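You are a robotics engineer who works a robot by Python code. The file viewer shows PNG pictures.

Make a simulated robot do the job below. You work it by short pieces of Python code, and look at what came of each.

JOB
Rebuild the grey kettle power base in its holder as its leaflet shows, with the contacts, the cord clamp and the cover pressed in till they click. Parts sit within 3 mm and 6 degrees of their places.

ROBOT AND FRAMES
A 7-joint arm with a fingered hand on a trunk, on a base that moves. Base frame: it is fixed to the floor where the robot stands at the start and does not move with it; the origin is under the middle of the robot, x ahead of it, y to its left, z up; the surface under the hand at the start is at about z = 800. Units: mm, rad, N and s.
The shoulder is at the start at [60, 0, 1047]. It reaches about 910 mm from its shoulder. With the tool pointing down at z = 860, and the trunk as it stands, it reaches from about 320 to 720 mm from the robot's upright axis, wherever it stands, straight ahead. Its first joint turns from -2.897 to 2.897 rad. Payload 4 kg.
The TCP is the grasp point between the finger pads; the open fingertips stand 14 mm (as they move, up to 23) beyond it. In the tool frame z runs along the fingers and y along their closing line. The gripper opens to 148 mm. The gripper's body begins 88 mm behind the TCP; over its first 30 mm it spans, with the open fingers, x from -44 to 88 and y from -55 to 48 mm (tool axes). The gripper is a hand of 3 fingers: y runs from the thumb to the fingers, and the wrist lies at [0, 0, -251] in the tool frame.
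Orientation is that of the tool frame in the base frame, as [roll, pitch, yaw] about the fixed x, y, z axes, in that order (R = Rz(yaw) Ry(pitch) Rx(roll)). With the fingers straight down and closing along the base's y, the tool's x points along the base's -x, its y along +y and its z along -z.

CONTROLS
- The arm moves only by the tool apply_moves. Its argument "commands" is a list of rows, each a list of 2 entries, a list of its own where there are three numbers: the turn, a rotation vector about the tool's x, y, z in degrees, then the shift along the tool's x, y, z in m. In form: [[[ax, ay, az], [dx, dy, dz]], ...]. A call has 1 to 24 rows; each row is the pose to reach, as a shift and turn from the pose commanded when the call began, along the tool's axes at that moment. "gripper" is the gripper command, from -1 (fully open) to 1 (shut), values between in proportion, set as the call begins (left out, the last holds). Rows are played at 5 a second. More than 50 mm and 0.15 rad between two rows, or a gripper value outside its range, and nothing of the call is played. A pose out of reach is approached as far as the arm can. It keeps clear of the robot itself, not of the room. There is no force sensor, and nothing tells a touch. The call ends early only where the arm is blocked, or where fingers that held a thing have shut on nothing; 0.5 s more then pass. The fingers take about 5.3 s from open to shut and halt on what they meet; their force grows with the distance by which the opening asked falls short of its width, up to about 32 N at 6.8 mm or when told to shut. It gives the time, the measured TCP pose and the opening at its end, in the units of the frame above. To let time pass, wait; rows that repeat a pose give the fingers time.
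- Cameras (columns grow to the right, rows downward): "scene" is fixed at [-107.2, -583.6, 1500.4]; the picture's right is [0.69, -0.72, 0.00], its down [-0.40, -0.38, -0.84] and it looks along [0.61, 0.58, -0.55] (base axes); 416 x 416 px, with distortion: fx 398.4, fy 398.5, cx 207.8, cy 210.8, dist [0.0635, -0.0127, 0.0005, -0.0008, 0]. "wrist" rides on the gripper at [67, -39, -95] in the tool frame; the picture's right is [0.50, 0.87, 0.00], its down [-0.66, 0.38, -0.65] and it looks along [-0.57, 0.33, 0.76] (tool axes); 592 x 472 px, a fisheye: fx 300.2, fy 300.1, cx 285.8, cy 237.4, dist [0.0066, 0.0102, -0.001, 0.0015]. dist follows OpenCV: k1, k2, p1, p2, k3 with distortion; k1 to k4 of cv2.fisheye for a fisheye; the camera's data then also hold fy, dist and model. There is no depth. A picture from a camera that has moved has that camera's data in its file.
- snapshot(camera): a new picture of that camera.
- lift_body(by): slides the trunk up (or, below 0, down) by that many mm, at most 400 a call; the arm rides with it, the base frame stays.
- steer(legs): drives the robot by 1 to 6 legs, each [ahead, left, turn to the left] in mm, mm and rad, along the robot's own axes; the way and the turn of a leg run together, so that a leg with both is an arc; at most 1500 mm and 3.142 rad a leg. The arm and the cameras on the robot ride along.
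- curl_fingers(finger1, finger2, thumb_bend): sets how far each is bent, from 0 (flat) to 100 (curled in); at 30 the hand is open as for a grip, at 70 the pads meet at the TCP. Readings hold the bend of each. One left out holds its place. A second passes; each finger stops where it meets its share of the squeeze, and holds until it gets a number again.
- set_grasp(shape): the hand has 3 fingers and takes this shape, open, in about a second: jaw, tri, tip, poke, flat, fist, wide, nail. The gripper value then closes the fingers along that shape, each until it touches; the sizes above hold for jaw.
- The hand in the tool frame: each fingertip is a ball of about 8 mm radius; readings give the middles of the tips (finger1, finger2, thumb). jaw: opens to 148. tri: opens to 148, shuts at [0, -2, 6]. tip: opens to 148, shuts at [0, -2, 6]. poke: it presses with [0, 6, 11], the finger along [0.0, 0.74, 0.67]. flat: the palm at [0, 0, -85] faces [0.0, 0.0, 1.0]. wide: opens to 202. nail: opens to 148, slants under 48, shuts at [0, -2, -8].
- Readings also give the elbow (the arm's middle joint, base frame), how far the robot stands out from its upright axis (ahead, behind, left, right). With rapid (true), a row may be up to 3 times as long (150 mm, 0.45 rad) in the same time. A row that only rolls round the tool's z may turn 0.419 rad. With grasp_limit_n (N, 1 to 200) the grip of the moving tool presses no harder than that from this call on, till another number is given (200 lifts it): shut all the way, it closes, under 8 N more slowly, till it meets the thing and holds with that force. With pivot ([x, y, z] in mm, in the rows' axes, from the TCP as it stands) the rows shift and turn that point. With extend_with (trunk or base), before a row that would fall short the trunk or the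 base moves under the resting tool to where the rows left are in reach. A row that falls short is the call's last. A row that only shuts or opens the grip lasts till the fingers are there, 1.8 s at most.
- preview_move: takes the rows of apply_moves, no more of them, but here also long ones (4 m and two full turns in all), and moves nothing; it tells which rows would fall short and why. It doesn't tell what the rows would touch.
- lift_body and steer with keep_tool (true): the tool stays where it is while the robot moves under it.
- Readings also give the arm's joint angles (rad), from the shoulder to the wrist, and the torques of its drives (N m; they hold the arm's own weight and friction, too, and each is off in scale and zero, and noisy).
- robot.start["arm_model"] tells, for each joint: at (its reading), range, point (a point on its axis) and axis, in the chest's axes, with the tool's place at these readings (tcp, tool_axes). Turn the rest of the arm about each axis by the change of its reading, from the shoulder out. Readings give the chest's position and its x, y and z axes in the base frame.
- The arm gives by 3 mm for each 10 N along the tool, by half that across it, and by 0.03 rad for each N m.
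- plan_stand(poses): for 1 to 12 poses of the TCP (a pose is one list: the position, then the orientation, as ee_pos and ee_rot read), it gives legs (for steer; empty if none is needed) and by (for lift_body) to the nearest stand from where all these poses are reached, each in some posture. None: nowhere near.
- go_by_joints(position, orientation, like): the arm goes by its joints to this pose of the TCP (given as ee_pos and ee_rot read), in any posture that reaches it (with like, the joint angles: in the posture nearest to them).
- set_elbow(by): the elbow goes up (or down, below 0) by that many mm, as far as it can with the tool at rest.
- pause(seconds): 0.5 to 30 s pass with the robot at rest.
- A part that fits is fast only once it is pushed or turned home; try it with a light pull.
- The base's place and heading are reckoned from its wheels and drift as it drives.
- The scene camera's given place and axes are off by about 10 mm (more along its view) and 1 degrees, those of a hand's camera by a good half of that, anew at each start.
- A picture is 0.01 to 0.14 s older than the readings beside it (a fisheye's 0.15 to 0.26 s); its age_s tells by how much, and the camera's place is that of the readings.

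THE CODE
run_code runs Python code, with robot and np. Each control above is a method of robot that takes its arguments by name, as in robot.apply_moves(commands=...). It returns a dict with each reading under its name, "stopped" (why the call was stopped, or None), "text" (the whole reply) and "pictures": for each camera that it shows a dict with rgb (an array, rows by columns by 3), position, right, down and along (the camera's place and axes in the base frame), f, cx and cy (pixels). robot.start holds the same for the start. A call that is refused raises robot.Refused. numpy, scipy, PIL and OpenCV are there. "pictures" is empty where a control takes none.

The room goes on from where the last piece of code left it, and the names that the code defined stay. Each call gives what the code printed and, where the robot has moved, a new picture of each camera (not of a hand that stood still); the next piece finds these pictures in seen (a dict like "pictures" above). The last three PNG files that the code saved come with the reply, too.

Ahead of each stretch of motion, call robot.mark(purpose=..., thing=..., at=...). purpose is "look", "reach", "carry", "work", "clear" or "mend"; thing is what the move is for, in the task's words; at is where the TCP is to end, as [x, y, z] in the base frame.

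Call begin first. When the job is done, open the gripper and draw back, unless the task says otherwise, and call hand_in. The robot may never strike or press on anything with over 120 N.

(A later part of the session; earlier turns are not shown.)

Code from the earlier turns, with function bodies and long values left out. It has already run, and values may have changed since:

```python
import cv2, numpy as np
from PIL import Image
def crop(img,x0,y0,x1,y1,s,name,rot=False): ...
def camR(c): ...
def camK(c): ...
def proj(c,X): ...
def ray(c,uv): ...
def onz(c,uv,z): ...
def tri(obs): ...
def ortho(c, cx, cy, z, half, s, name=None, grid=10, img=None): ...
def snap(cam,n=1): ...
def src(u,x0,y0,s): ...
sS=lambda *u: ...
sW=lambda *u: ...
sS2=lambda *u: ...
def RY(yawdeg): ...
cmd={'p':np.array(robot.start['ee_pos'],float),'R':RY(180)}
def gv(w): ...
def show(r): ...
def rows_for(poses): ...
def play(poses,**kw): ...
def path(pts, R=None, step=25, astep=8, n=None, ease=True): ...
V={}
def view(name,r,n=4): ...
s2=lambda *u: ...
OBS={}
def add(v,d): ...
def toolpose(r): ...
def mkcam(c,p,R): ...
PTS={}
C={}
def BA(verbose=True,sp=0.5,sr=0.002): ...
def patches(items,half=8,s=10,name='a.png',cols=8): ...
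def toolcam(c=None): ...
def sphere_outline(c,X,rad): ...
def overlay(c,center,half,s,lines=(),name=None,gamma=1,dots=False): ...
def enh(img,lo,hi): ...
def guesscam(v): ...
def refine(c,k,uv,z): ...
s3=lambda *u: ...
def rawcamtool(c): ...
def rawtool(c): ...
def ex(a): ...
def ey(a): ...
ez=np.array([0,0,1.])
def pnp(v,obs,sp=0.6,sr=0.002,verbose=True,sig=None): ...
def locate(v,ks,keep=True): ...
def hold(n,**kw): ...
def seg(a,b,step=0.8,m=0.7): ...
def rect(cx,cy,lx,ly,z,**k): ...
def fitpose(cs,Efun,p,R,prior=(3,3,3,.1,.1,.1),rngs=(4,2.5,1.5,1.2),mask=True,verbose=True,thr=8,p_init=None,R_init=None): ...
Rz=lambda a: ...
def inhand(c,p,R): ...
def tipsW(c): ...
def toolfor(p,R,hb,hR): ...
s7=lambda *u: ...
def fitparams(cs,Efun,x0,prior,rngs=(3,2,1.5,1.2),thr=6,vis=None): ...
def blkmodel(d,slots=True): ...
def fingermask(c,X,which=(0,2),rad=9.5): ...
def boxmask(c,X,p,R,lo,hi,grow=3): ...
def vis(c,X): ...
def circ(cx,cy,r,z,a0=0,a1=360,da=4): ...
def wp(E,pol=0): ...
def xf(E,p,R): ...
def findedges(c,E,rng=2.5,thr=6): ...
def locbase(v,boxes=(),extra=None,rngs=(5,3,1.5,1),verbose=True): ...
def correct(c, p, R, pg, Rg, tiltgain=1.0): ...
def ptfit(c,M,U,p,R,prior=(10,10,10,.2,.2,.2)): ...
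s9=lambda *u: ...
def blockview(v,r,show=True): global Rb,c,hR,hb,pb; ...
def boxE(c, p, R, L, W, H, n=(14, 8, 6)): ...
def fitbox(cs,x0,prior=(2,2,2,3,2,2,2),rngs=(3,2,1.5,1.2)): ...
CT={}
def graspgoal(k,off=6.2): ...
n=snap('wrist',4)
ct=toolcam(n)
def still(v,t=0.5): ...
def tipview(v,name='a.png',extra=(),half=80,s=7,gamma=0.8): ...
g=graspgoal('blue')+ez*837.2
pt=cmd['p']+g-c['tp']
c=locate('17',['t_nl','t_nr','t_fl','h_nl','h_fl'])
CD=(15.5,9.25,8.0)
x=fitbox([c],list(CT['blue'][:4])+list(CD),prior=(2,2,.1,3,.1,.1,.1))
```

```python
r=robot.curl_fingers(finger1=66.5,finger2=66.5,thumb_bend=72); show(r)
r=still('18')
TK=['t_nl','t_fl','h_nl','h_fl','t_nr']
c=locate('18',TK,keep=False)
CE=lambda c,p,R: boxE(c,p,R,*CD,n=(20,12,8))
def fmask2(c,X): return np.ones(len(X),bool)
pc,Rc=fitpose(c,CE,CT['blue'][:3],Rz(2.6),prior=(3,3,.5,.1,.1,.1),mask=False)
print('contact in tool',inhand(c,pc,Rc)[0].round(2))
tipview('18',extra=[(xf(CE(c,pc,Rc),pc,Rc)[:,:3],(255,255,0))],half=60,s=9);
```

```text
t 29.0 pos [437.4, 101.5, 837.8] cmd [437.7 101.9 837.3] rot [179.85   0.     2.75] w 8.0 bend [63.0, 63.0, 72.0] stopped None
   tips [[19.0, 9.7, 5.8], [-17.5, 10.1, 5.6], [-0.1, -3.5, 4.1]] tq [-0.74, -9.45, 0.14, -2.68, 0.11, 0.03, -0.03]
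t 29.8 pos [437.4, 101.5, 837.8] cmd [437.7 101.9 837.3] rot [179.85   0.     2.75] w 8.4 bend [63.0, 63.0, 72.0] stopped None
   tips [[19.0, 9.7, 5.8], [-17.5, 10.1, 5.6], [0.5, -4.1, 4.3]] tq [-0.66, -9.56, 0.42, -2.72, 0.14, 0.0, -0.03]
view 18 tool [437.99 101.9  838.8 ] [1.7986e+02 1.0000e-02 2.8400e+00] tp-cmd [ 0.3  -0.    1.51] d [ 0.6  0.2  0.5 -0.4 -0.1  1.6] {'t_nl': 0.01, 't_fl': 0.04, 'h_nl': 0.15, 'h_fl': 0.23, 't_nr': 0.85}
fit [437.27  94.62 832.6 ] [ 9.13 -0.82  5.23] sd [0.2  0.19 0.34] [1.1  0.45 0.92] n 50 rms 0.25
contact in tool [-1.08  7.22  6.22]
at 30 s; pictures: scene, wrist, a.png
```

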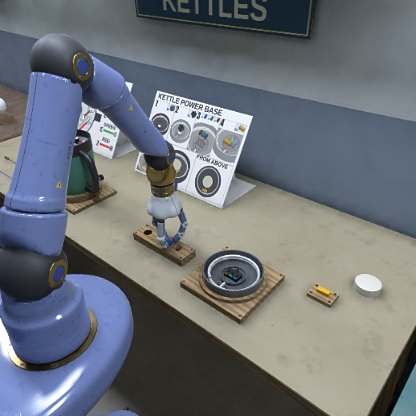

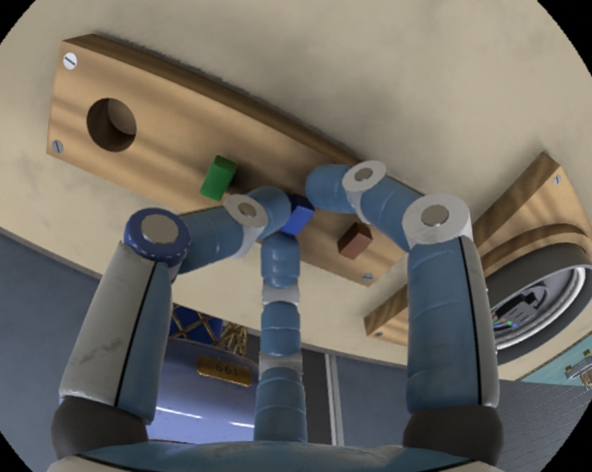

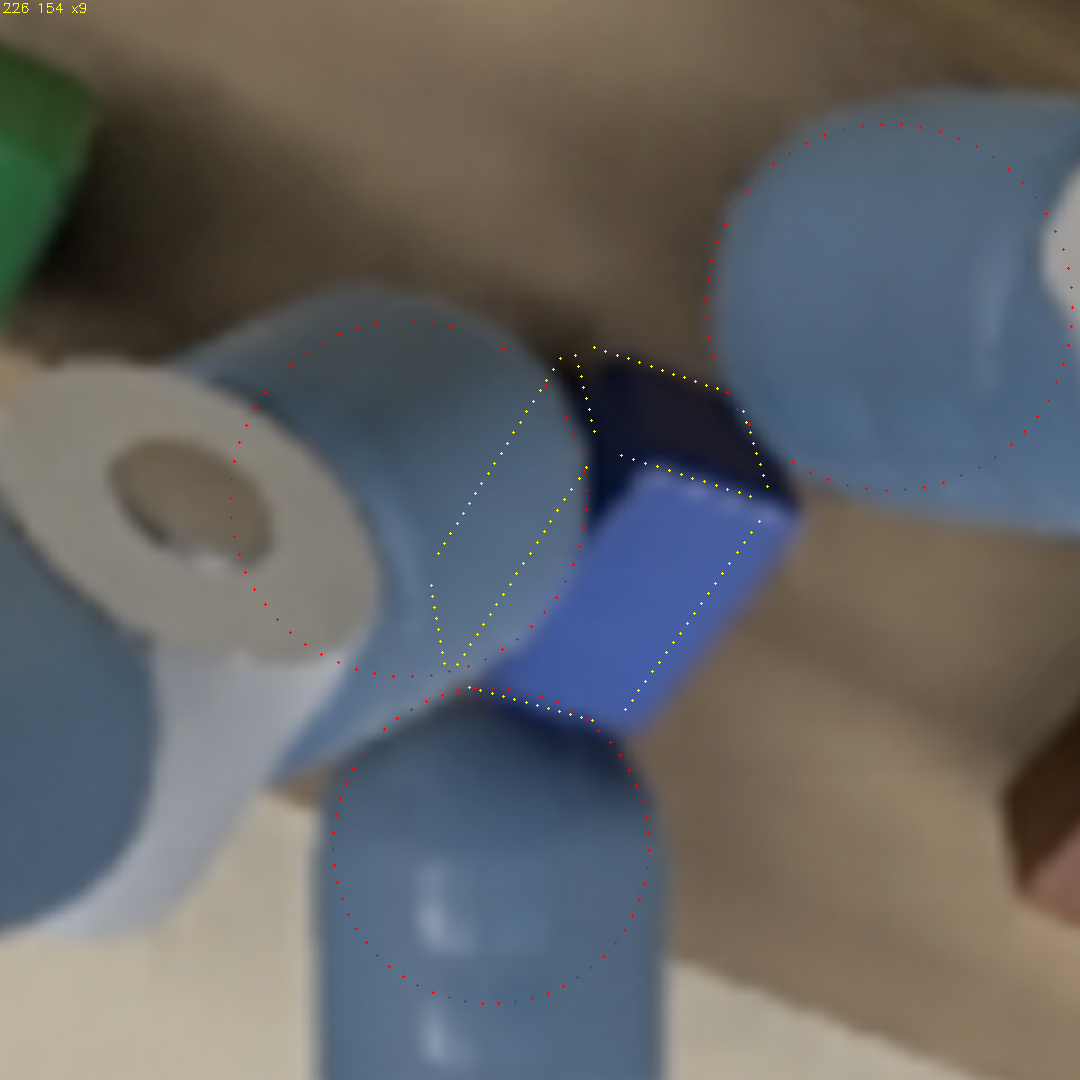

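```python
robot.mark(purpose='mend',thing='blue contact',at=[437.5,103.4,839.5])
r=robot.curl_fingers(thumb_bend=69); show(r)
r=still('19')
c=locate('19',TK,keep=False)
pc,Rc=fitpose(c,CE,CT['blue'][:3],Rz(2.6),prior=(3,3,.3,.1,.1,.1),mask=True)
print('contact in tool',inhand(c,pc,Rc)[0].round(2))
tipview('19',extra=[(xf(CE(c,pc,Rc),pc,Rc)[:,:3],(255,255,0))],half=60,s=9);
```

```text
t 30.6 pos [437.4, 101.6, 837.8] cmd [437.7 101.9 837.3] rot [179.85   0.     2.75] w 12.2 bend [63.0, 63.0, 69.0] stopped None
   tips [[19.0, 9.7, 5.8], [-18.2, 10.7, 6.2], [-0.5, -9.2, 5.8]] tq [-0.09, -9.76, 0.4, -2.61, 0.15, 0.02, -0.09]
t 31.1 pos [437.4, 101.6, 837.9] cmd [437.7 101.9 837.3] rot [179.97   0.     2.75] w 12.3 bend [63.0, 63.0, 69.0] stopped None
   tips [[19.0, 9.7, 5.8], [-18.2, 10.7, 6.2], [-0.5, -9.2, 5.8]] tq [-0.69, -9.38, 0.38, -2.56, 0.15, 0.01, -0.07]
view 19 tool [438.01 102.01 838.94] [179.97   0.     2.86] tp-cmd [0.32 0.11 1.66] d [ 0.6  0.2  0.6 -0.4 -0.2  1.8] {'t_nl': 0.04, 't_fl': 0.07, 'h_nl': 0.17, 'h_fl': 0.24, 't_nr': 0.86}
fit [437.59  94.64 831.93] [ 1.66 -0.42  2.82] sd [0.15 0.11 0.24] [0.46 0.45 0.4 ] n 84 rms 0.17
contact in tool [-0.79  7.34  7.02]
at 31 s; pictures: scene, wrist, a.png
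```

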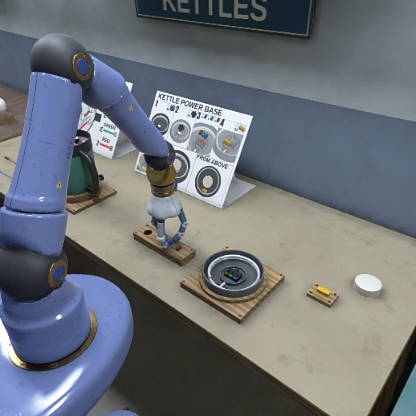

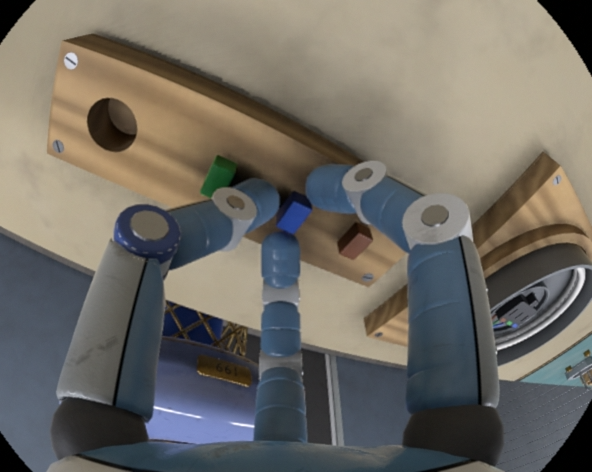

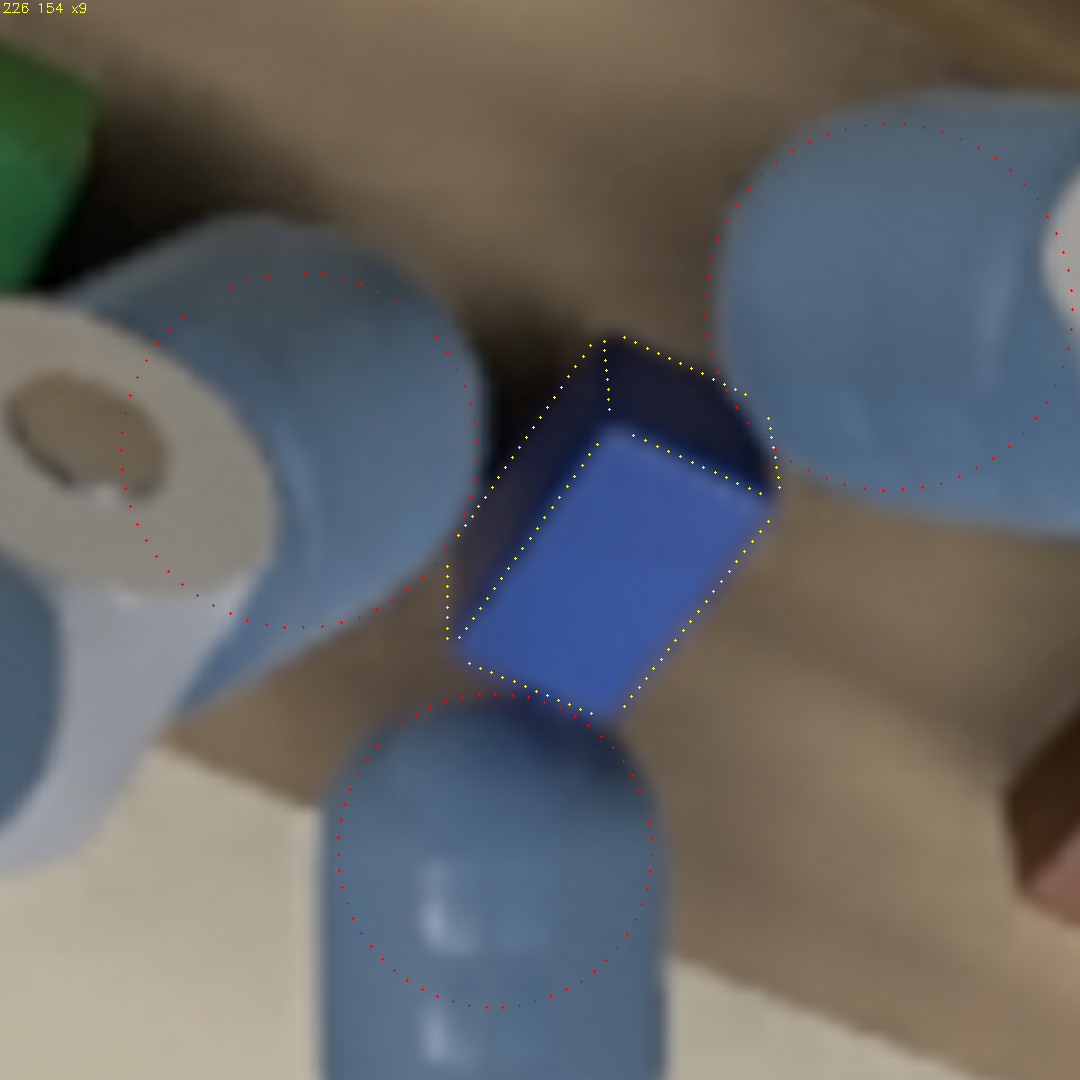

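```python
robot.mark(purpose='reach',thing='blue contact',at=[437.3,102.7,839.3])
r=play([(cmd['p']+[-0.5,0.7,2.0],cmd['R'])])
r=robot.curl_fingers(finger1=66.5,finger2=66.5); show(r)
r=still('20')
c=locate('20',TK,keep=False)
pc,Rc=fitpose(c,CE,pc,Rz(2.6),prior=(3,3,.5,.1,.1,.1),mask=True)
print('contact in tool',inhand(c,pc,Rc)[0].round(2))
tipview('20',extra=[(xf(CE(c,pc,Rc),pc,Rc)[:,:3],(255,255,0))],half=60,s=9);
```

```text
t 31.8 pos [436.5, 101.9, 839.1] cmd [437.2 102.6 839.3] rot [1.7985e+02 6.0000e-02 2.7500e+00] w 13.1 bend [62.0, 63.0, 69.0] stopped None
   tips [[19.0, 11.0, 6.1], [-18.6, 11.0, 5.9], [-0.3, -9.6, 6.3]] tq [-0.99, -11.25, -0.08, -3.49, 0.0, 0.13, 0.0]
t 33.1 pos [436.0, 101.8, 839.2] cmd [437.2 102.6 839.3] rot [1.7985e+02 6.0000e-02 2.7500e+00] w 11.6 bend [63.0, 65.0, 68.0] stopped None
   tips [[18.1, 9.9, 6.1], [-14.7, 7.8, 6.1], [-0.5, -10.0, 4.9]] tq [-0.51, -11.23, 0.04, -4.19, 0.11, -0.12, -0.06]
t 33.8 pos [436.3, 101.9, 839.1] cmd [437.2 102.6 839.3] rot [1.7985e+02 6.0000e-02 2.7500e+00] w 11.1 bend [63.0, 66.0, 68.0] stopped None
   tips [[17.4, 10.3, 6.3], [-12.3, 7.3, 6.7], [-0.5, -10.0, 4.9]] tq [-0.57, -11.59, 0.14, -4.09, 0.07, -0.08, -0.05]
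view 20 tool [437.11 102.47 839.34] [1.7992e+02 2.0000e-02 2.8300e+00] tp-cmd [-0.09 -0.14  0.06] d [ 0.7  0.2  0.2 -0.1 -0.3  1.3] {'t_nl': 0.02, 't_fl': 0.06, 'h_nl': 0.17, 'h_fl': 0.21, 't_nr': 0.77}
fit [438.61  94.98 831.81] [2.22 2.39 1.68] sd [0.2  0.14 0.33] [0.41 0.75 0.42] n 70 rms 0.11
contact in tool [1.13 7.55 7.54]
at 34 s; pictures: scene, wrist, a.png
```

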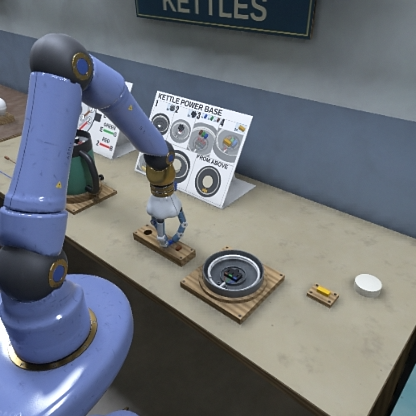

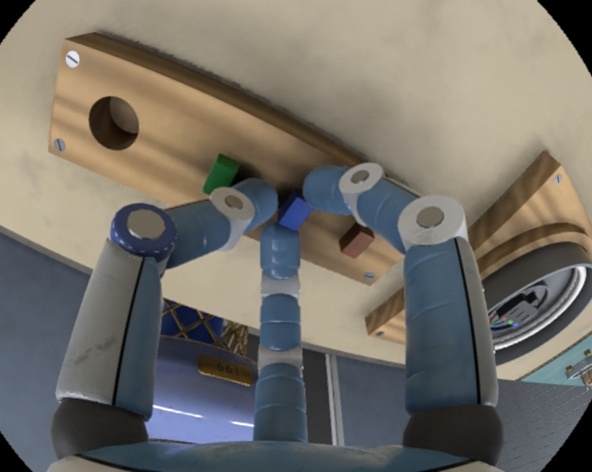

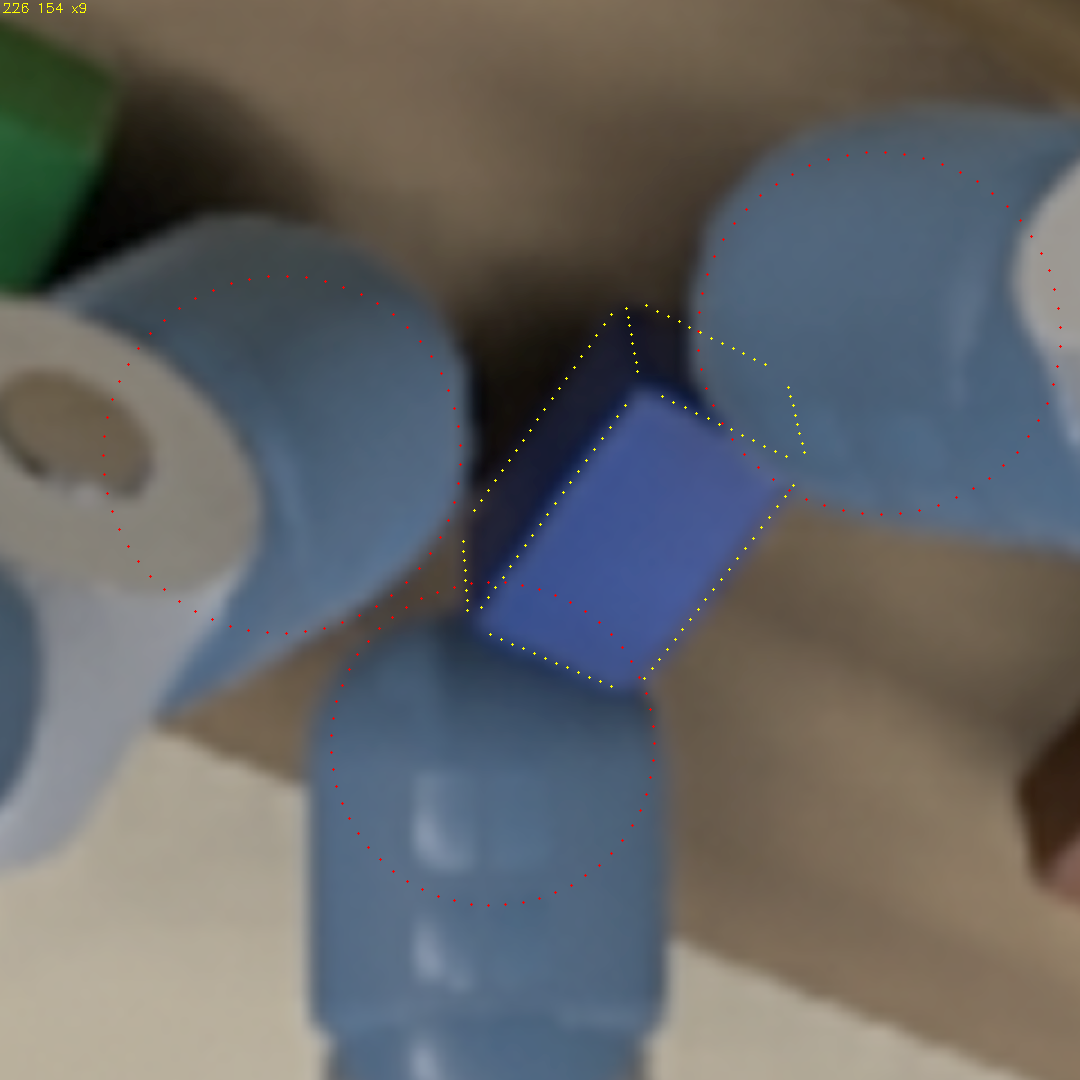

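```python
r=play([(cmd['p']+[0,0,0.2],cmd['R'])],grasp_limit_n=9)
r=still('21')
c=locate('21',TK,keep=False)
pc,Rc=fitpose(c,CE,pc,Rc,prior=(3,3,.5,.1,.1,.1),mask=True)
print('contact in tool',inhand(c,pc,Rc)[0].round(2))
tipview('21',extra=[(xf(CE(c,pc,Rc),pc,Rc)[:,:3],(255,255,0))],half=60,s=9);
```

```text
t 34.0 pos [436.3, 101.9, 839.1] cmd [437.2 102.6 839.5] rot [1.7985e+02 6.0000e-02 2.7500e+00] w 11.0 bend [63.0, 66.0, 68.0] stopped None
   tips [[17.4, 10.3, 6.3], [-12.3, 7.3, 6.7], [-0.5, -10.0, 4.9]] tq [-0.59, -11.58, -0.1, -4.13, 0.11, -0.11, -0.05]
t 34.7 pos [436.3, 101.9, 839.1] cmd [437.2 102.6 839.5] rot [1.7985e+02 6.0000e-02 2.7500e+00] w 11.0 bend [63.0, 66.0, 68.0] stopped None
   tips [[17.4, 10.3, 6.3], [-13.3, 7.7, 5.9], [-0.5, -10.0, 4.9]] tq [-0.57, -11.44, -0.08, -3.87, 0.05, -0.12, -0.07]
view 21 tool [437.18 102.48 839.37] [1.7994e+02 2.0000e-02 2.8200e+00] tp-cmd [-0.01 -0.13 -0.11] d [ 0.7  0.2  0.2  0.3 -0.2  1.3] {'t_nl': 0.03, 't_fl': 0.05, 'h_nl': 0.2, 'h_fl': 0.21, 't_nr': 0.75}
fit [438.51  94.87 831.71] [2.34 1.69 1.81] sd [0.2  0.14 0.32] [0.41 0.73 0.4 ] n 72 rms 0.11
contact in tool [0.95 7.65 7.67]
at 35 s; pictures: scene, wrist, a.png
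```

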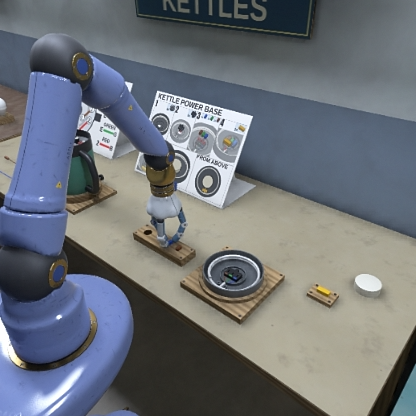

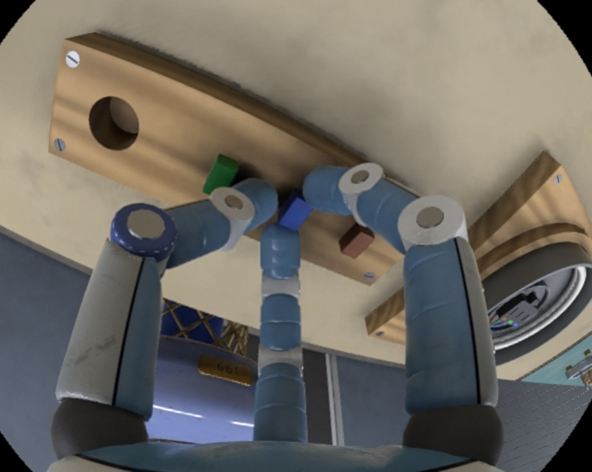

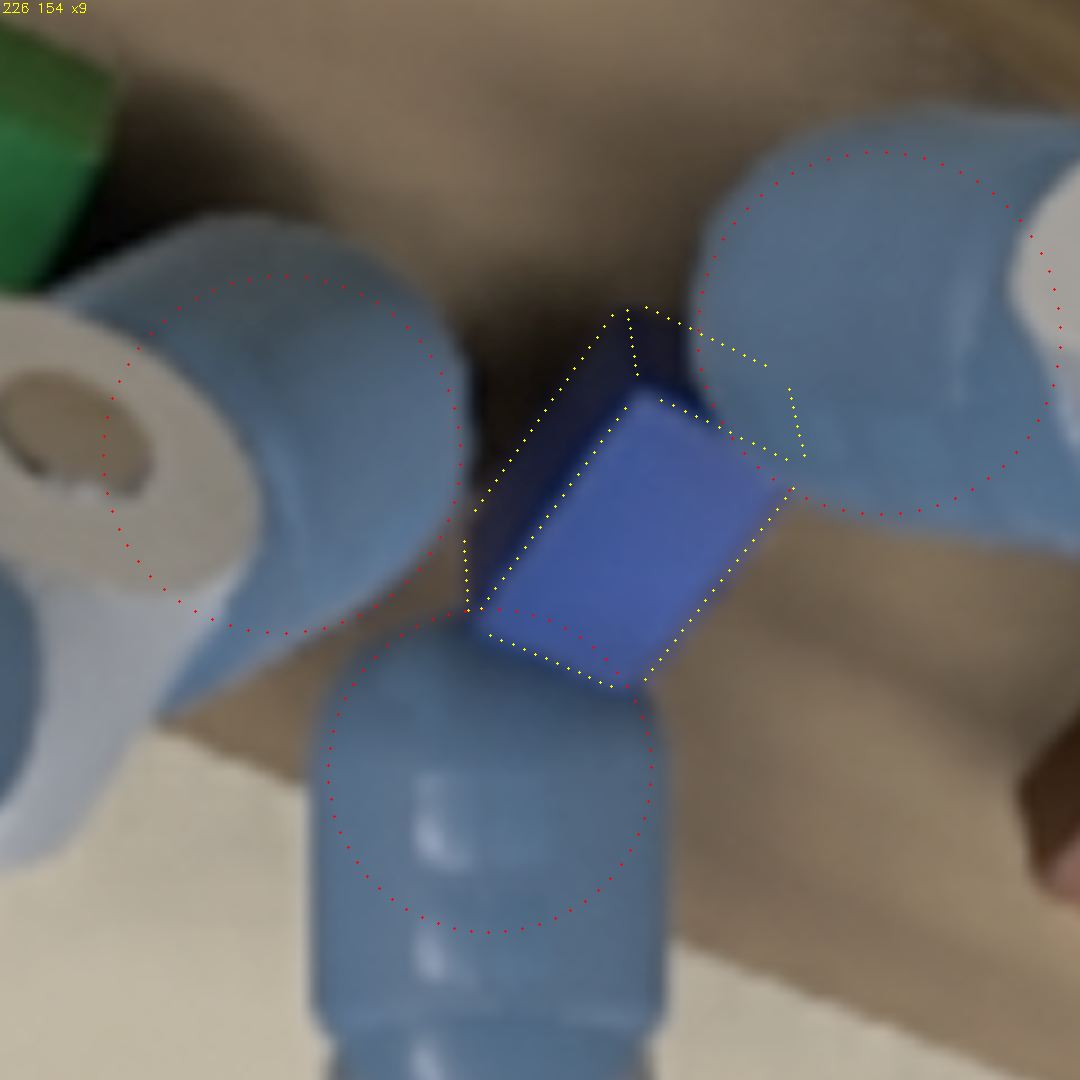

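```python
robot.mark(purpose='carry',thing='blue contact',at=[457,-120,848])
hc,hcR=inhand(c,pc,Rc)
p=cmd['p'].copy()
r=play([(p+ez*2,cmd['R']),(p+ez*4.5,cmd['R'])])
r=still('22')
c=locate('22',TK,keep=False)
pc,Rc=fitpose(c,CE,c['tp']+c['tR'].apply(hc),c['tR']*hcR,prior=(3,3,2,.1,.1,.1),mask=True,rngs=(6,4,2.5,1.5,1.2))
print('contact in tool',inhand(c,pc,Rc)[0].round(2))
tipview('22',extra=[(xf(CE(c,pc,Rc),pc,Rc)[:,:3],(255,255,0))],half=60,s=9);
```

```text
t 35.7 pos [435.5, 102.1, 843.2] cmd [437.2 102.6 844. ] rot [1.7997e+02 6.0000e-02 2.7500e+00] w 10.7 bend [64.0, 65.0, 68.0] stopped None
   tips [[17.5, 9.6, 7.2], [-14.1, 7.9, 7.4], [-0.5, -10.0, 4.9]] tq [-0.66, -12.56, -0.26, -4.51, -0.04, 0.1, -0.02]
t 36.2 pos [435.5, 102.2, 843.4] cmd [437.2 102.6 844. ] rot [1.7997e+02 6.0000e-02 2.7500e+00] w 10.7 bend [64.0, 66.0, 68.0] stopped None
   tips [[17.5, 9.6, 7.2], [-12.3, 7.4, 4.6], [-0.5, -10.0, 4.9]] tq [-0.46, -12.16, -0.22, -4.33, 0.0, 0.02, -0.05]
view 22 tool [437.12 102.69 842.89] [1.7998e+02 5.0000e-02 2.8100e+00] tp-cmd [-0.07  0.08 -1.09] d [ 1.2  0.2 -0.6 -0.3 -0.1  1.3] {'t_nl': 0.03, 't_fl': 0.08, 'h_nl': 0.26, 'h_fl': 0.33, 't_nr': 0.7}
fit [438.28  95.32 833.98] [1.13 0.48 2.39] sd [0.27 0.19 0.45] [0.41 1.21 0.39] n 73 rms 0.12
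contact in tool [0.8  7.41 8.91]
at 36 s; pictures: scene, wrist, a.png
```

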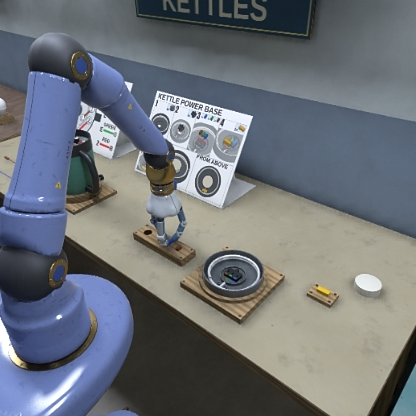

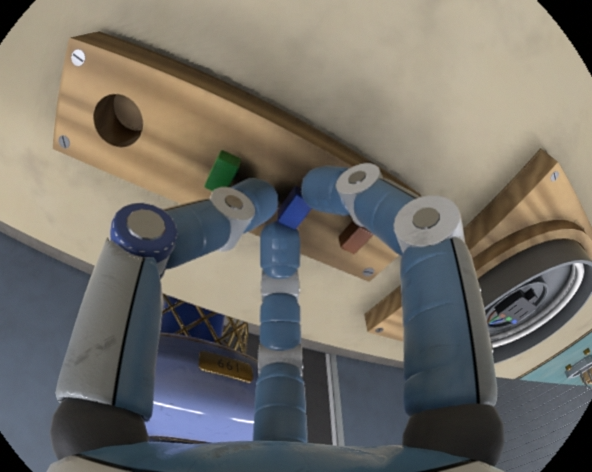

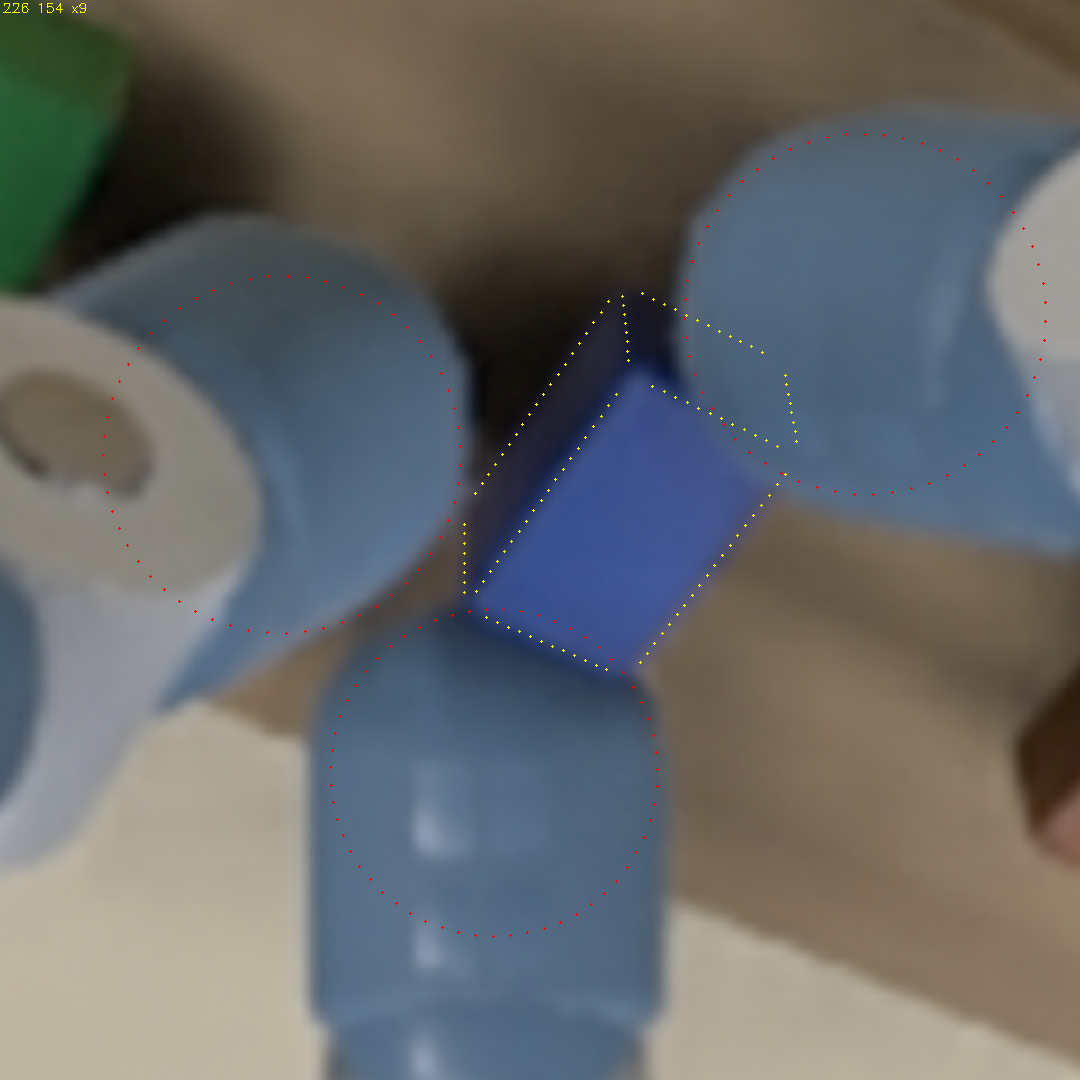

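```python
r=still('23',3.0)
c=locate('23',TK,keep=False)
pc,Rc=fitpose(c,CE,pc,Rc,prior=(3,3,2,.1,.1,.1),mask=True,rngs=(6,4,2.5,1.5,1.2))
print('contact in tool',inhand(c,pc,Rc)[0].round(2))
tipview('23',extra=[(xf(CE(c,pc,Rc),pc,Rc)[:,:3],(255,255,0))],half=60,s=9);
```

```text
t 39.2 pos [435.5, 102.0, 843.6] cmd [437.2 102.6 844. ] rot [1.7985e+02 6.0000e-02 2.7500e+00] w 9.7 bend [64.0, 65.0, 68.0] stopped None
   tips [[14.9, 9.9, 8.2], [-14.2, 7.9, 6.9], [-0.5, -10.0, 4.9]] tq [-0.54, -11.77, -0.1, -4.09, 0.03, 0.05, -0.08]
view 23 tool [437.03 102.76 843.07] [1.7996e+02 7.0000e-02 2.8100e+00] tp-cmd [-0.16  0.15 -0.91] d [ 1.2  0.4 -0.6  0.7  0.3  1.5] {'t_nl': 0.04, 't_fl': 0.07, 'h_nl': 0.28, 'h_fl': 0.31, 't_nr': 0.76}
fit [436.69  94.46 831.49] [ 2.25 -6.41  7.39] sd [0.33 0.23 0.58] [0.42 2.04 0.7 ] n 65 rms 0.13
contact in tool [-0.73  8.27 11.59]
at 39 s; pictures: scene, wrist, a.png
```

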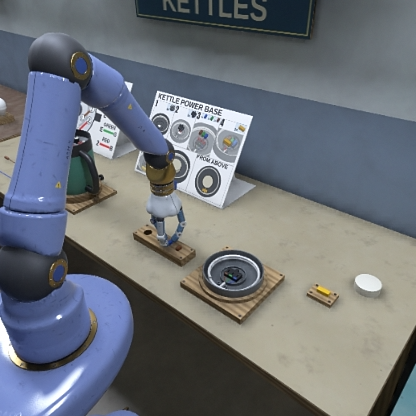

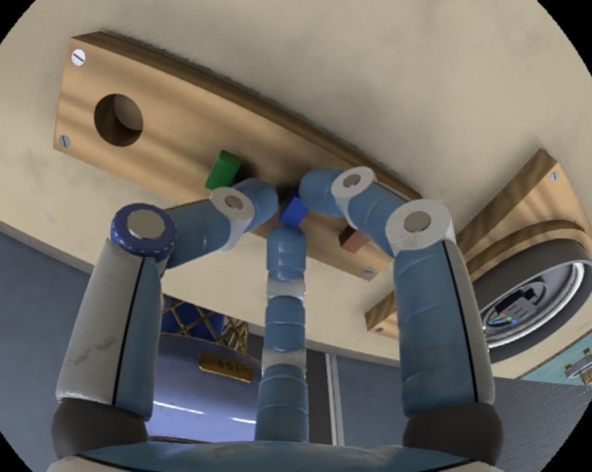

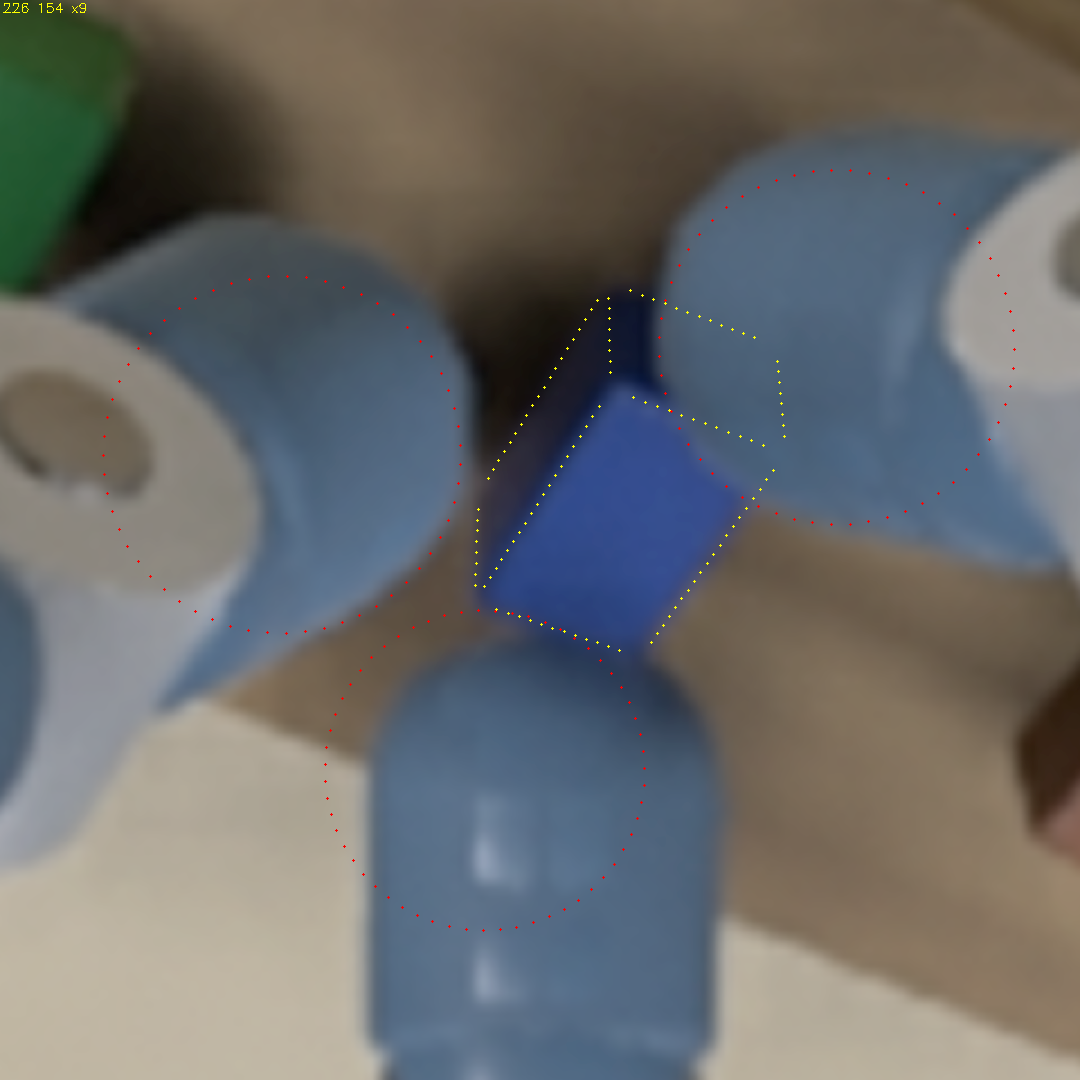

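```python
robot.mark(purpose='mend',thing='blue contact',at=[437.3,100,856])
r=robot.curl_fingers(finger1=62.5,finger2=63); show(r)
p=cmd['p'].copy()
r=play([(p+ez*4,cmd['R']),(p+ez*9,cmd['R']),(p+ez*14,cmd['R'])])
r=robot.set_grasp(shape='nail'); show(r); print(r['text'])
r=hold(1,gripper=gv(34))
r=still('24',1.5)
c=locate('24',TK,keep=False)
tipview('24',half=130,s=4)
S=snap('scene',4); crop(S['rgb'],130,185,210,265,12,'b.png')
```

```text
t 40.5 pos [435.5, 102.2, 843.4] cmd [437.2 102.6 844. ] rot [1.7997e+02 6.0000e-02 2.7500e+00] w 14.8 bend [61.0, 63.0, 68.0] stopped None
   tips [[19.7, 12.2, 7.3], [-18.1, 9.8, 7.3], [-0.5, -10.0, 4.9]] tq [-0.44, -12.18, -0.21, -4.17, -0.01, 0.03, -0.05]
t 41.5 pos [437.2, 103.8, 857.0] cmd [437.2 102.6 858. ] rot [1.7985e+02 6.0000e-02 2.7500e+00] w 14.0 bend [62.0, 63.0, 68.0] stopped None
   tips [[19.9, 11.3, 5.2], [-18.1, 9.8, 7.3], [-0.5, -10.0, 4.9]] tq [-0.42, -11.49, -0.07, -4.52, 0.01, 0.12, -0.04]
t 42.4 pos [437.2, 103.9, 856.9] cmd [437.2 102.6 858. ] rot [1.7997e+02 6.0000e-02 2.7500e+00] w 135.7 bend [33.0, 34.0, 33.0] stopped None
   tips [[65.3, 37.7, 8.4], [-62.8, 37.2, 7.4], [0.5, -77.1, 8.5]] tq [-0.34, -11.95, -0.23, -4.41, 0.0, 0.03, -0.05]
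time_s: 42.4
ee_pos: [437.2, 103.9, 856.9]
ee_rot: [3.141, 0.001, 0.048]
grip_width: 135.7
shape: nail
bend: [33.0, 34.0, 33.0]
fingertips: [[65.3, 37.7, 8.4], [-62.8, 37.2, 7.4], [0.5, -77.1, 8.5]]
joint angles: [-0.44, 0.41, -0.202, 2.087, 0.131, 0.66, 1.674]
joint torques: [-0.34, -11.95, -0.23, -4.41, 0.0, 0.03, -0.05]
elbow: [213.5, 63.0, 1344.9]
trunk travel left (down, up): [-482.0, 108.0]
robot x, y, heading: [1.1, -0.6, 0.002]
stands out: [530.0, 285.0, 317.0, 261.0]
chest position: [-0.1, 0.0, 1046.0]
chest axes: [[1.0, 0.0, -0.0001], [0.0, 1.0, -0.0001], [0.0001, 0.0001, 1.0]]
t 45.3 pos [437.2, 103.9, 856.9] cmd [437.2 102.6 858. ] rot [1.7997e+02 6.0000e-02 2.7500e+00] w 34.3 bend [66.0, 66.0, 54.0] stopped None
   tips [[20.4, 12.0, -8.3], [-20.3, 11.8, -7.9], [0.0, -26.0, -7.8]] tq [-0.5, -11.81, -0.27, -4.38, -0.01, 0.04, -0.04]
t 46.8 pos [437.2, 103.9, 856.9] cmd [437.2 102.6 858. ] rot [1.7997e+02 6.0000e-02 2.7500e+00] w 34.3 bend [66.0, 66.0, 54.0] stopped None
   tips [[20.4, 12.0, -8.3], [-20.3, 11.8, -7.9], [-0.4, -25.3, -7.6]] tq [-0.39, -11.72, -0.26, -4.42, -0.03, 0.04, -0.04]
view 24 tool [437.17 102.88 856.97] [1.7994e+02 9.0000e-02 2.8200e+00] tp-cmd [-0.02  0.27 -1.01] d [-0.1 -1.  -0.2 -0.8 -0.   1.2] {'t_nl': 0.05, 't_fl': 0.1, 'h_nl': 0.14, 'h_fl': 0.18, 't_nr': 0.77}
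at 47 s; pictures: scene, wrist, a.png, b.png
```

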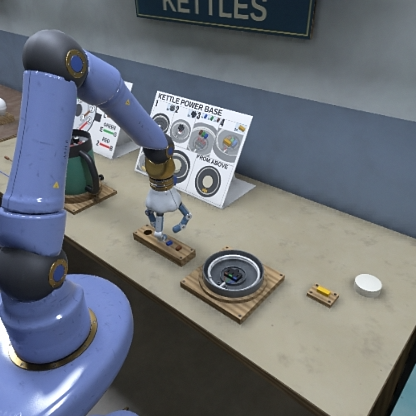

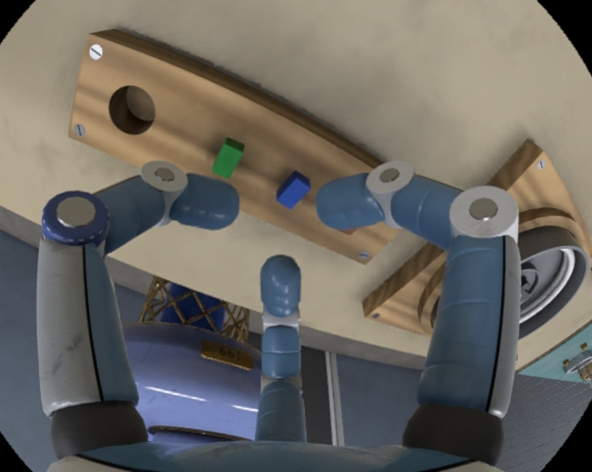

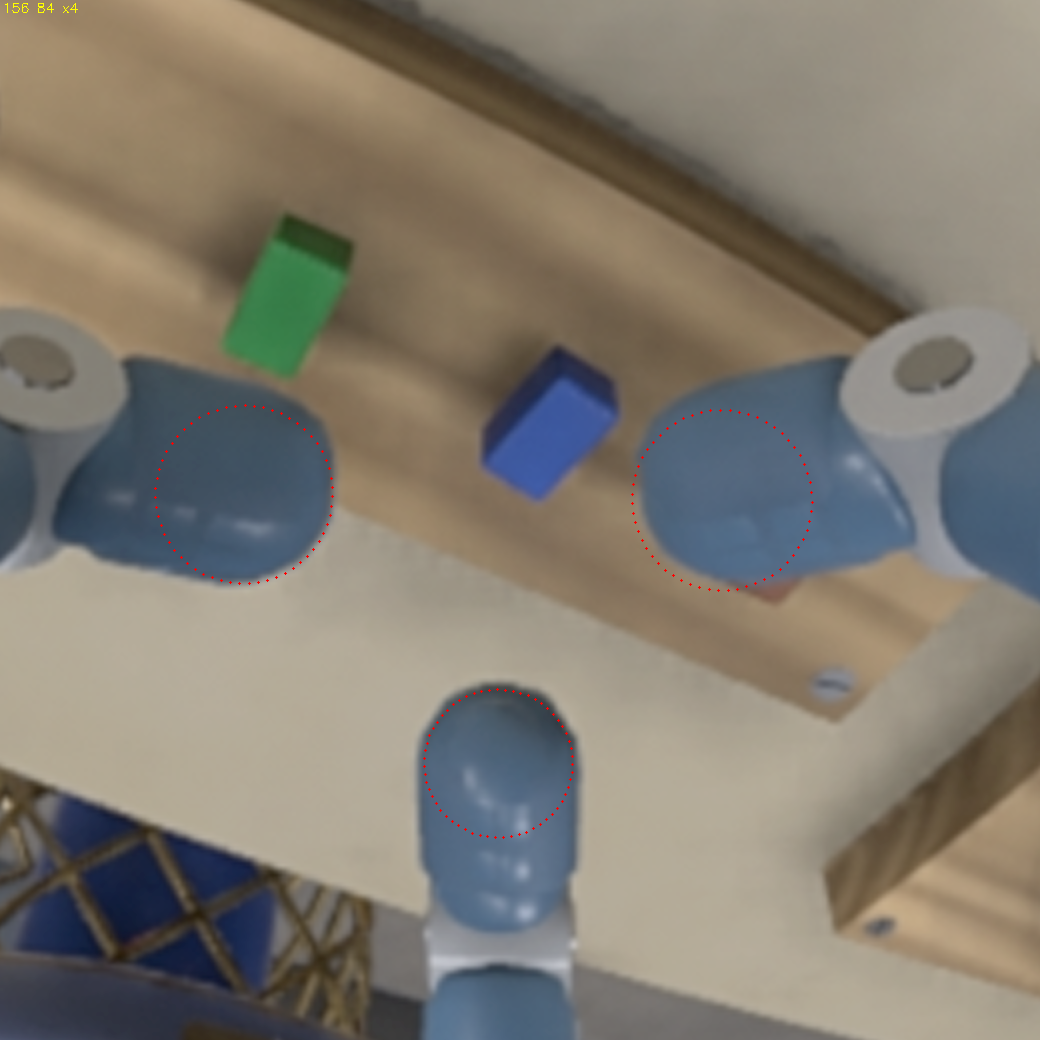

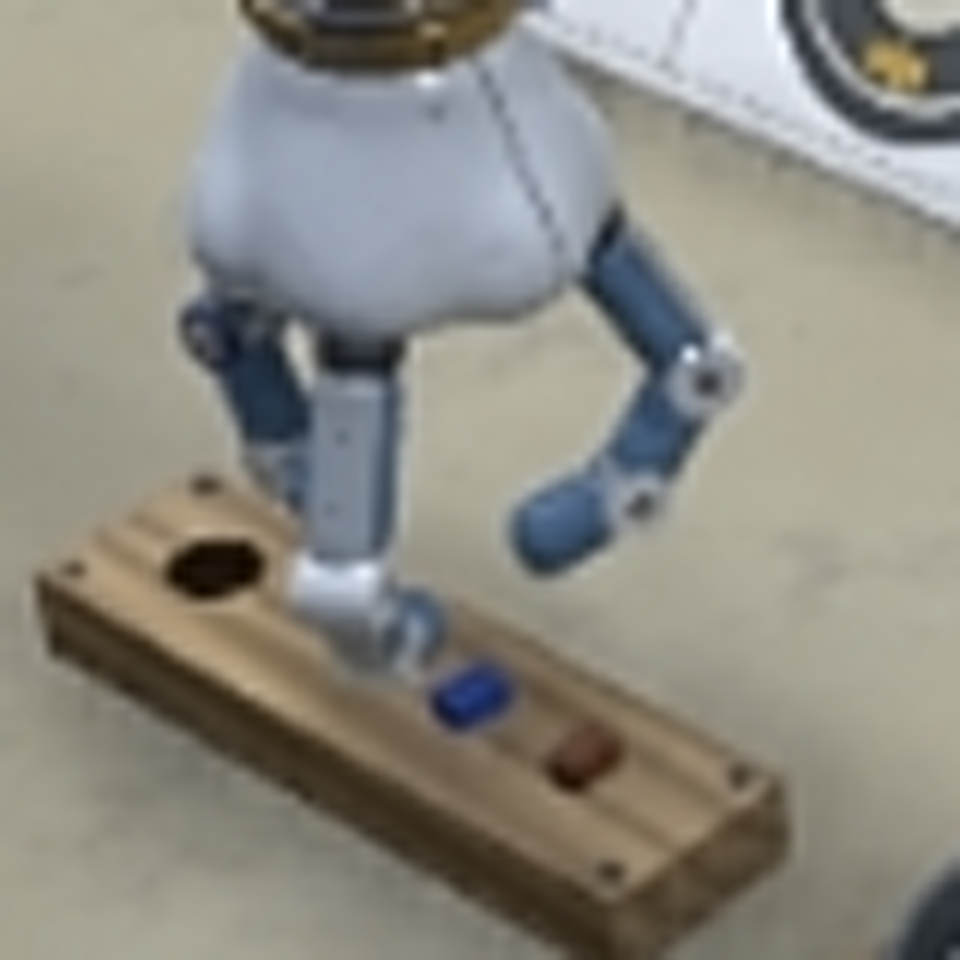

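```python
def fplane(v,j,uv,off):
    ct=toolcam(V[v]); a=np.radians([30,150,-90][j]); rd=np.array([np.cos(a),np.sin(a),0]); n=np.cross(rd,ez); n*=np.sign(n@ct['position'])
    d=ray(ct,uv)[0]; X=ct['position']+d*(off-n@ct['position'])/(n@d); return (X@rd).round(1),X[2].round(1)
for off in (8,9,10):
    print(off,'nail thumb',fplane('24',2,(164.8,173.8),off),fplane('24',2,(75.5,211),off+1),'f1',fplane('24',0,(389,174.7),off),fplane('24',0,(483,209),off+1))
    print(off,'jaw thumb',fplane('3',2,s3(172,555),off),fplane('3',2,(81,211.5),off+1),'f1',fplane('3',0,s3(1067,490),off),V['3']['r']['fingertips'])
def sideview(v,j,s=12,off=0):
    ct=toolcam(V[v]); a=np.radians([30,150,-90][j]); rd=np.array([np.cos(a),np.sin(a),0])
    rr,zz=np.meshgrid(np.arange(5,60,1/s),np.arange(-30,20,1/s))
    uv=proj(ct,rr[...,None]*rd+zz[...,None]*ez).astype(np.float32)
    return cv2.remap(V[v]['rgb'],uv[...,0],uv[...,1],cv2.INTER_CUBIC)
Image.fromarray(np.hstack([sideview('24',0),sideview('24',2)])).save('a.png')
crop(V['24']['rgb'],160,150,400,330,6,'b.png')
for k in CT: fitbox([C['24']],list(CT[k][:4])+list(CD),prior=(2,2,.1,5,.1,.1,.1)) if k!='brown' else 0
```

```text
8 nail thumb (np.float64(46.2), np.float64(-13.1)) (np.float64(61.4), np.float64(-43.6)) f1 (np.float64(45.1), np.float64(-14.5)) (np.float64(61.8), np.float64(-44.6))
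8 jaw thumb (np.float64(43.1), np.float64(-13.7)) (np.float64(60.1), np.float64(-43.0)) f1 (np.float64(49.4), np.float64(-9.6)) [[29.8, 17.4, 6.3], [-29.9, 16.5, 6.3], [0.0, -35.3, 5.9]]
9 nail thumb (np.float64(46.0), np.float64(-14.5)) (np.float64(60.9), np.float64(-44.5)) f1 (np.float64(45.0), np.float64(-15.9)) (np.float64(61.4), np.float64(-45.6))
9 jaw thumb (np.float64(43.0), np.float64(-15.1)) (np.float64(59.6), np.float64(-43.9)) f1 (np.float64(49.2), np.float64(-11.2)) [[29.8, 17.4, 6.3], [-29.9, 16.5, 6.3], [0.0, -35.3, 5.9]]
10 nail thumb (np.float64(45.8), np.float64(-15.9)) (np.float64(60.4), np.float64(-45.4)) f1 (np.float64(44.9), np.float64(-17.4)) (np.float64(61.0), np.float64(-46.5))
10 jaw thumb (np.float64(42.8), np.float64(-16.5)) (np.float64(59.2), np.float64(-44.8)) f1 (np.float64(49.0), np.float64(-12.7)) [[29.8, 17.4, 6.3], [-29.9, 16.5, 6.3], [0.0, -35.3, 5.9]]
box [436.13 130.39 832.     2.67  15.49   9.35   7.99] rms 0.21 71
box [437.21  95.55 832.03  -4.65  15.47   9.09   8.03] rms 0.17 87
at 47 s; pictures: a.png, b.png
```

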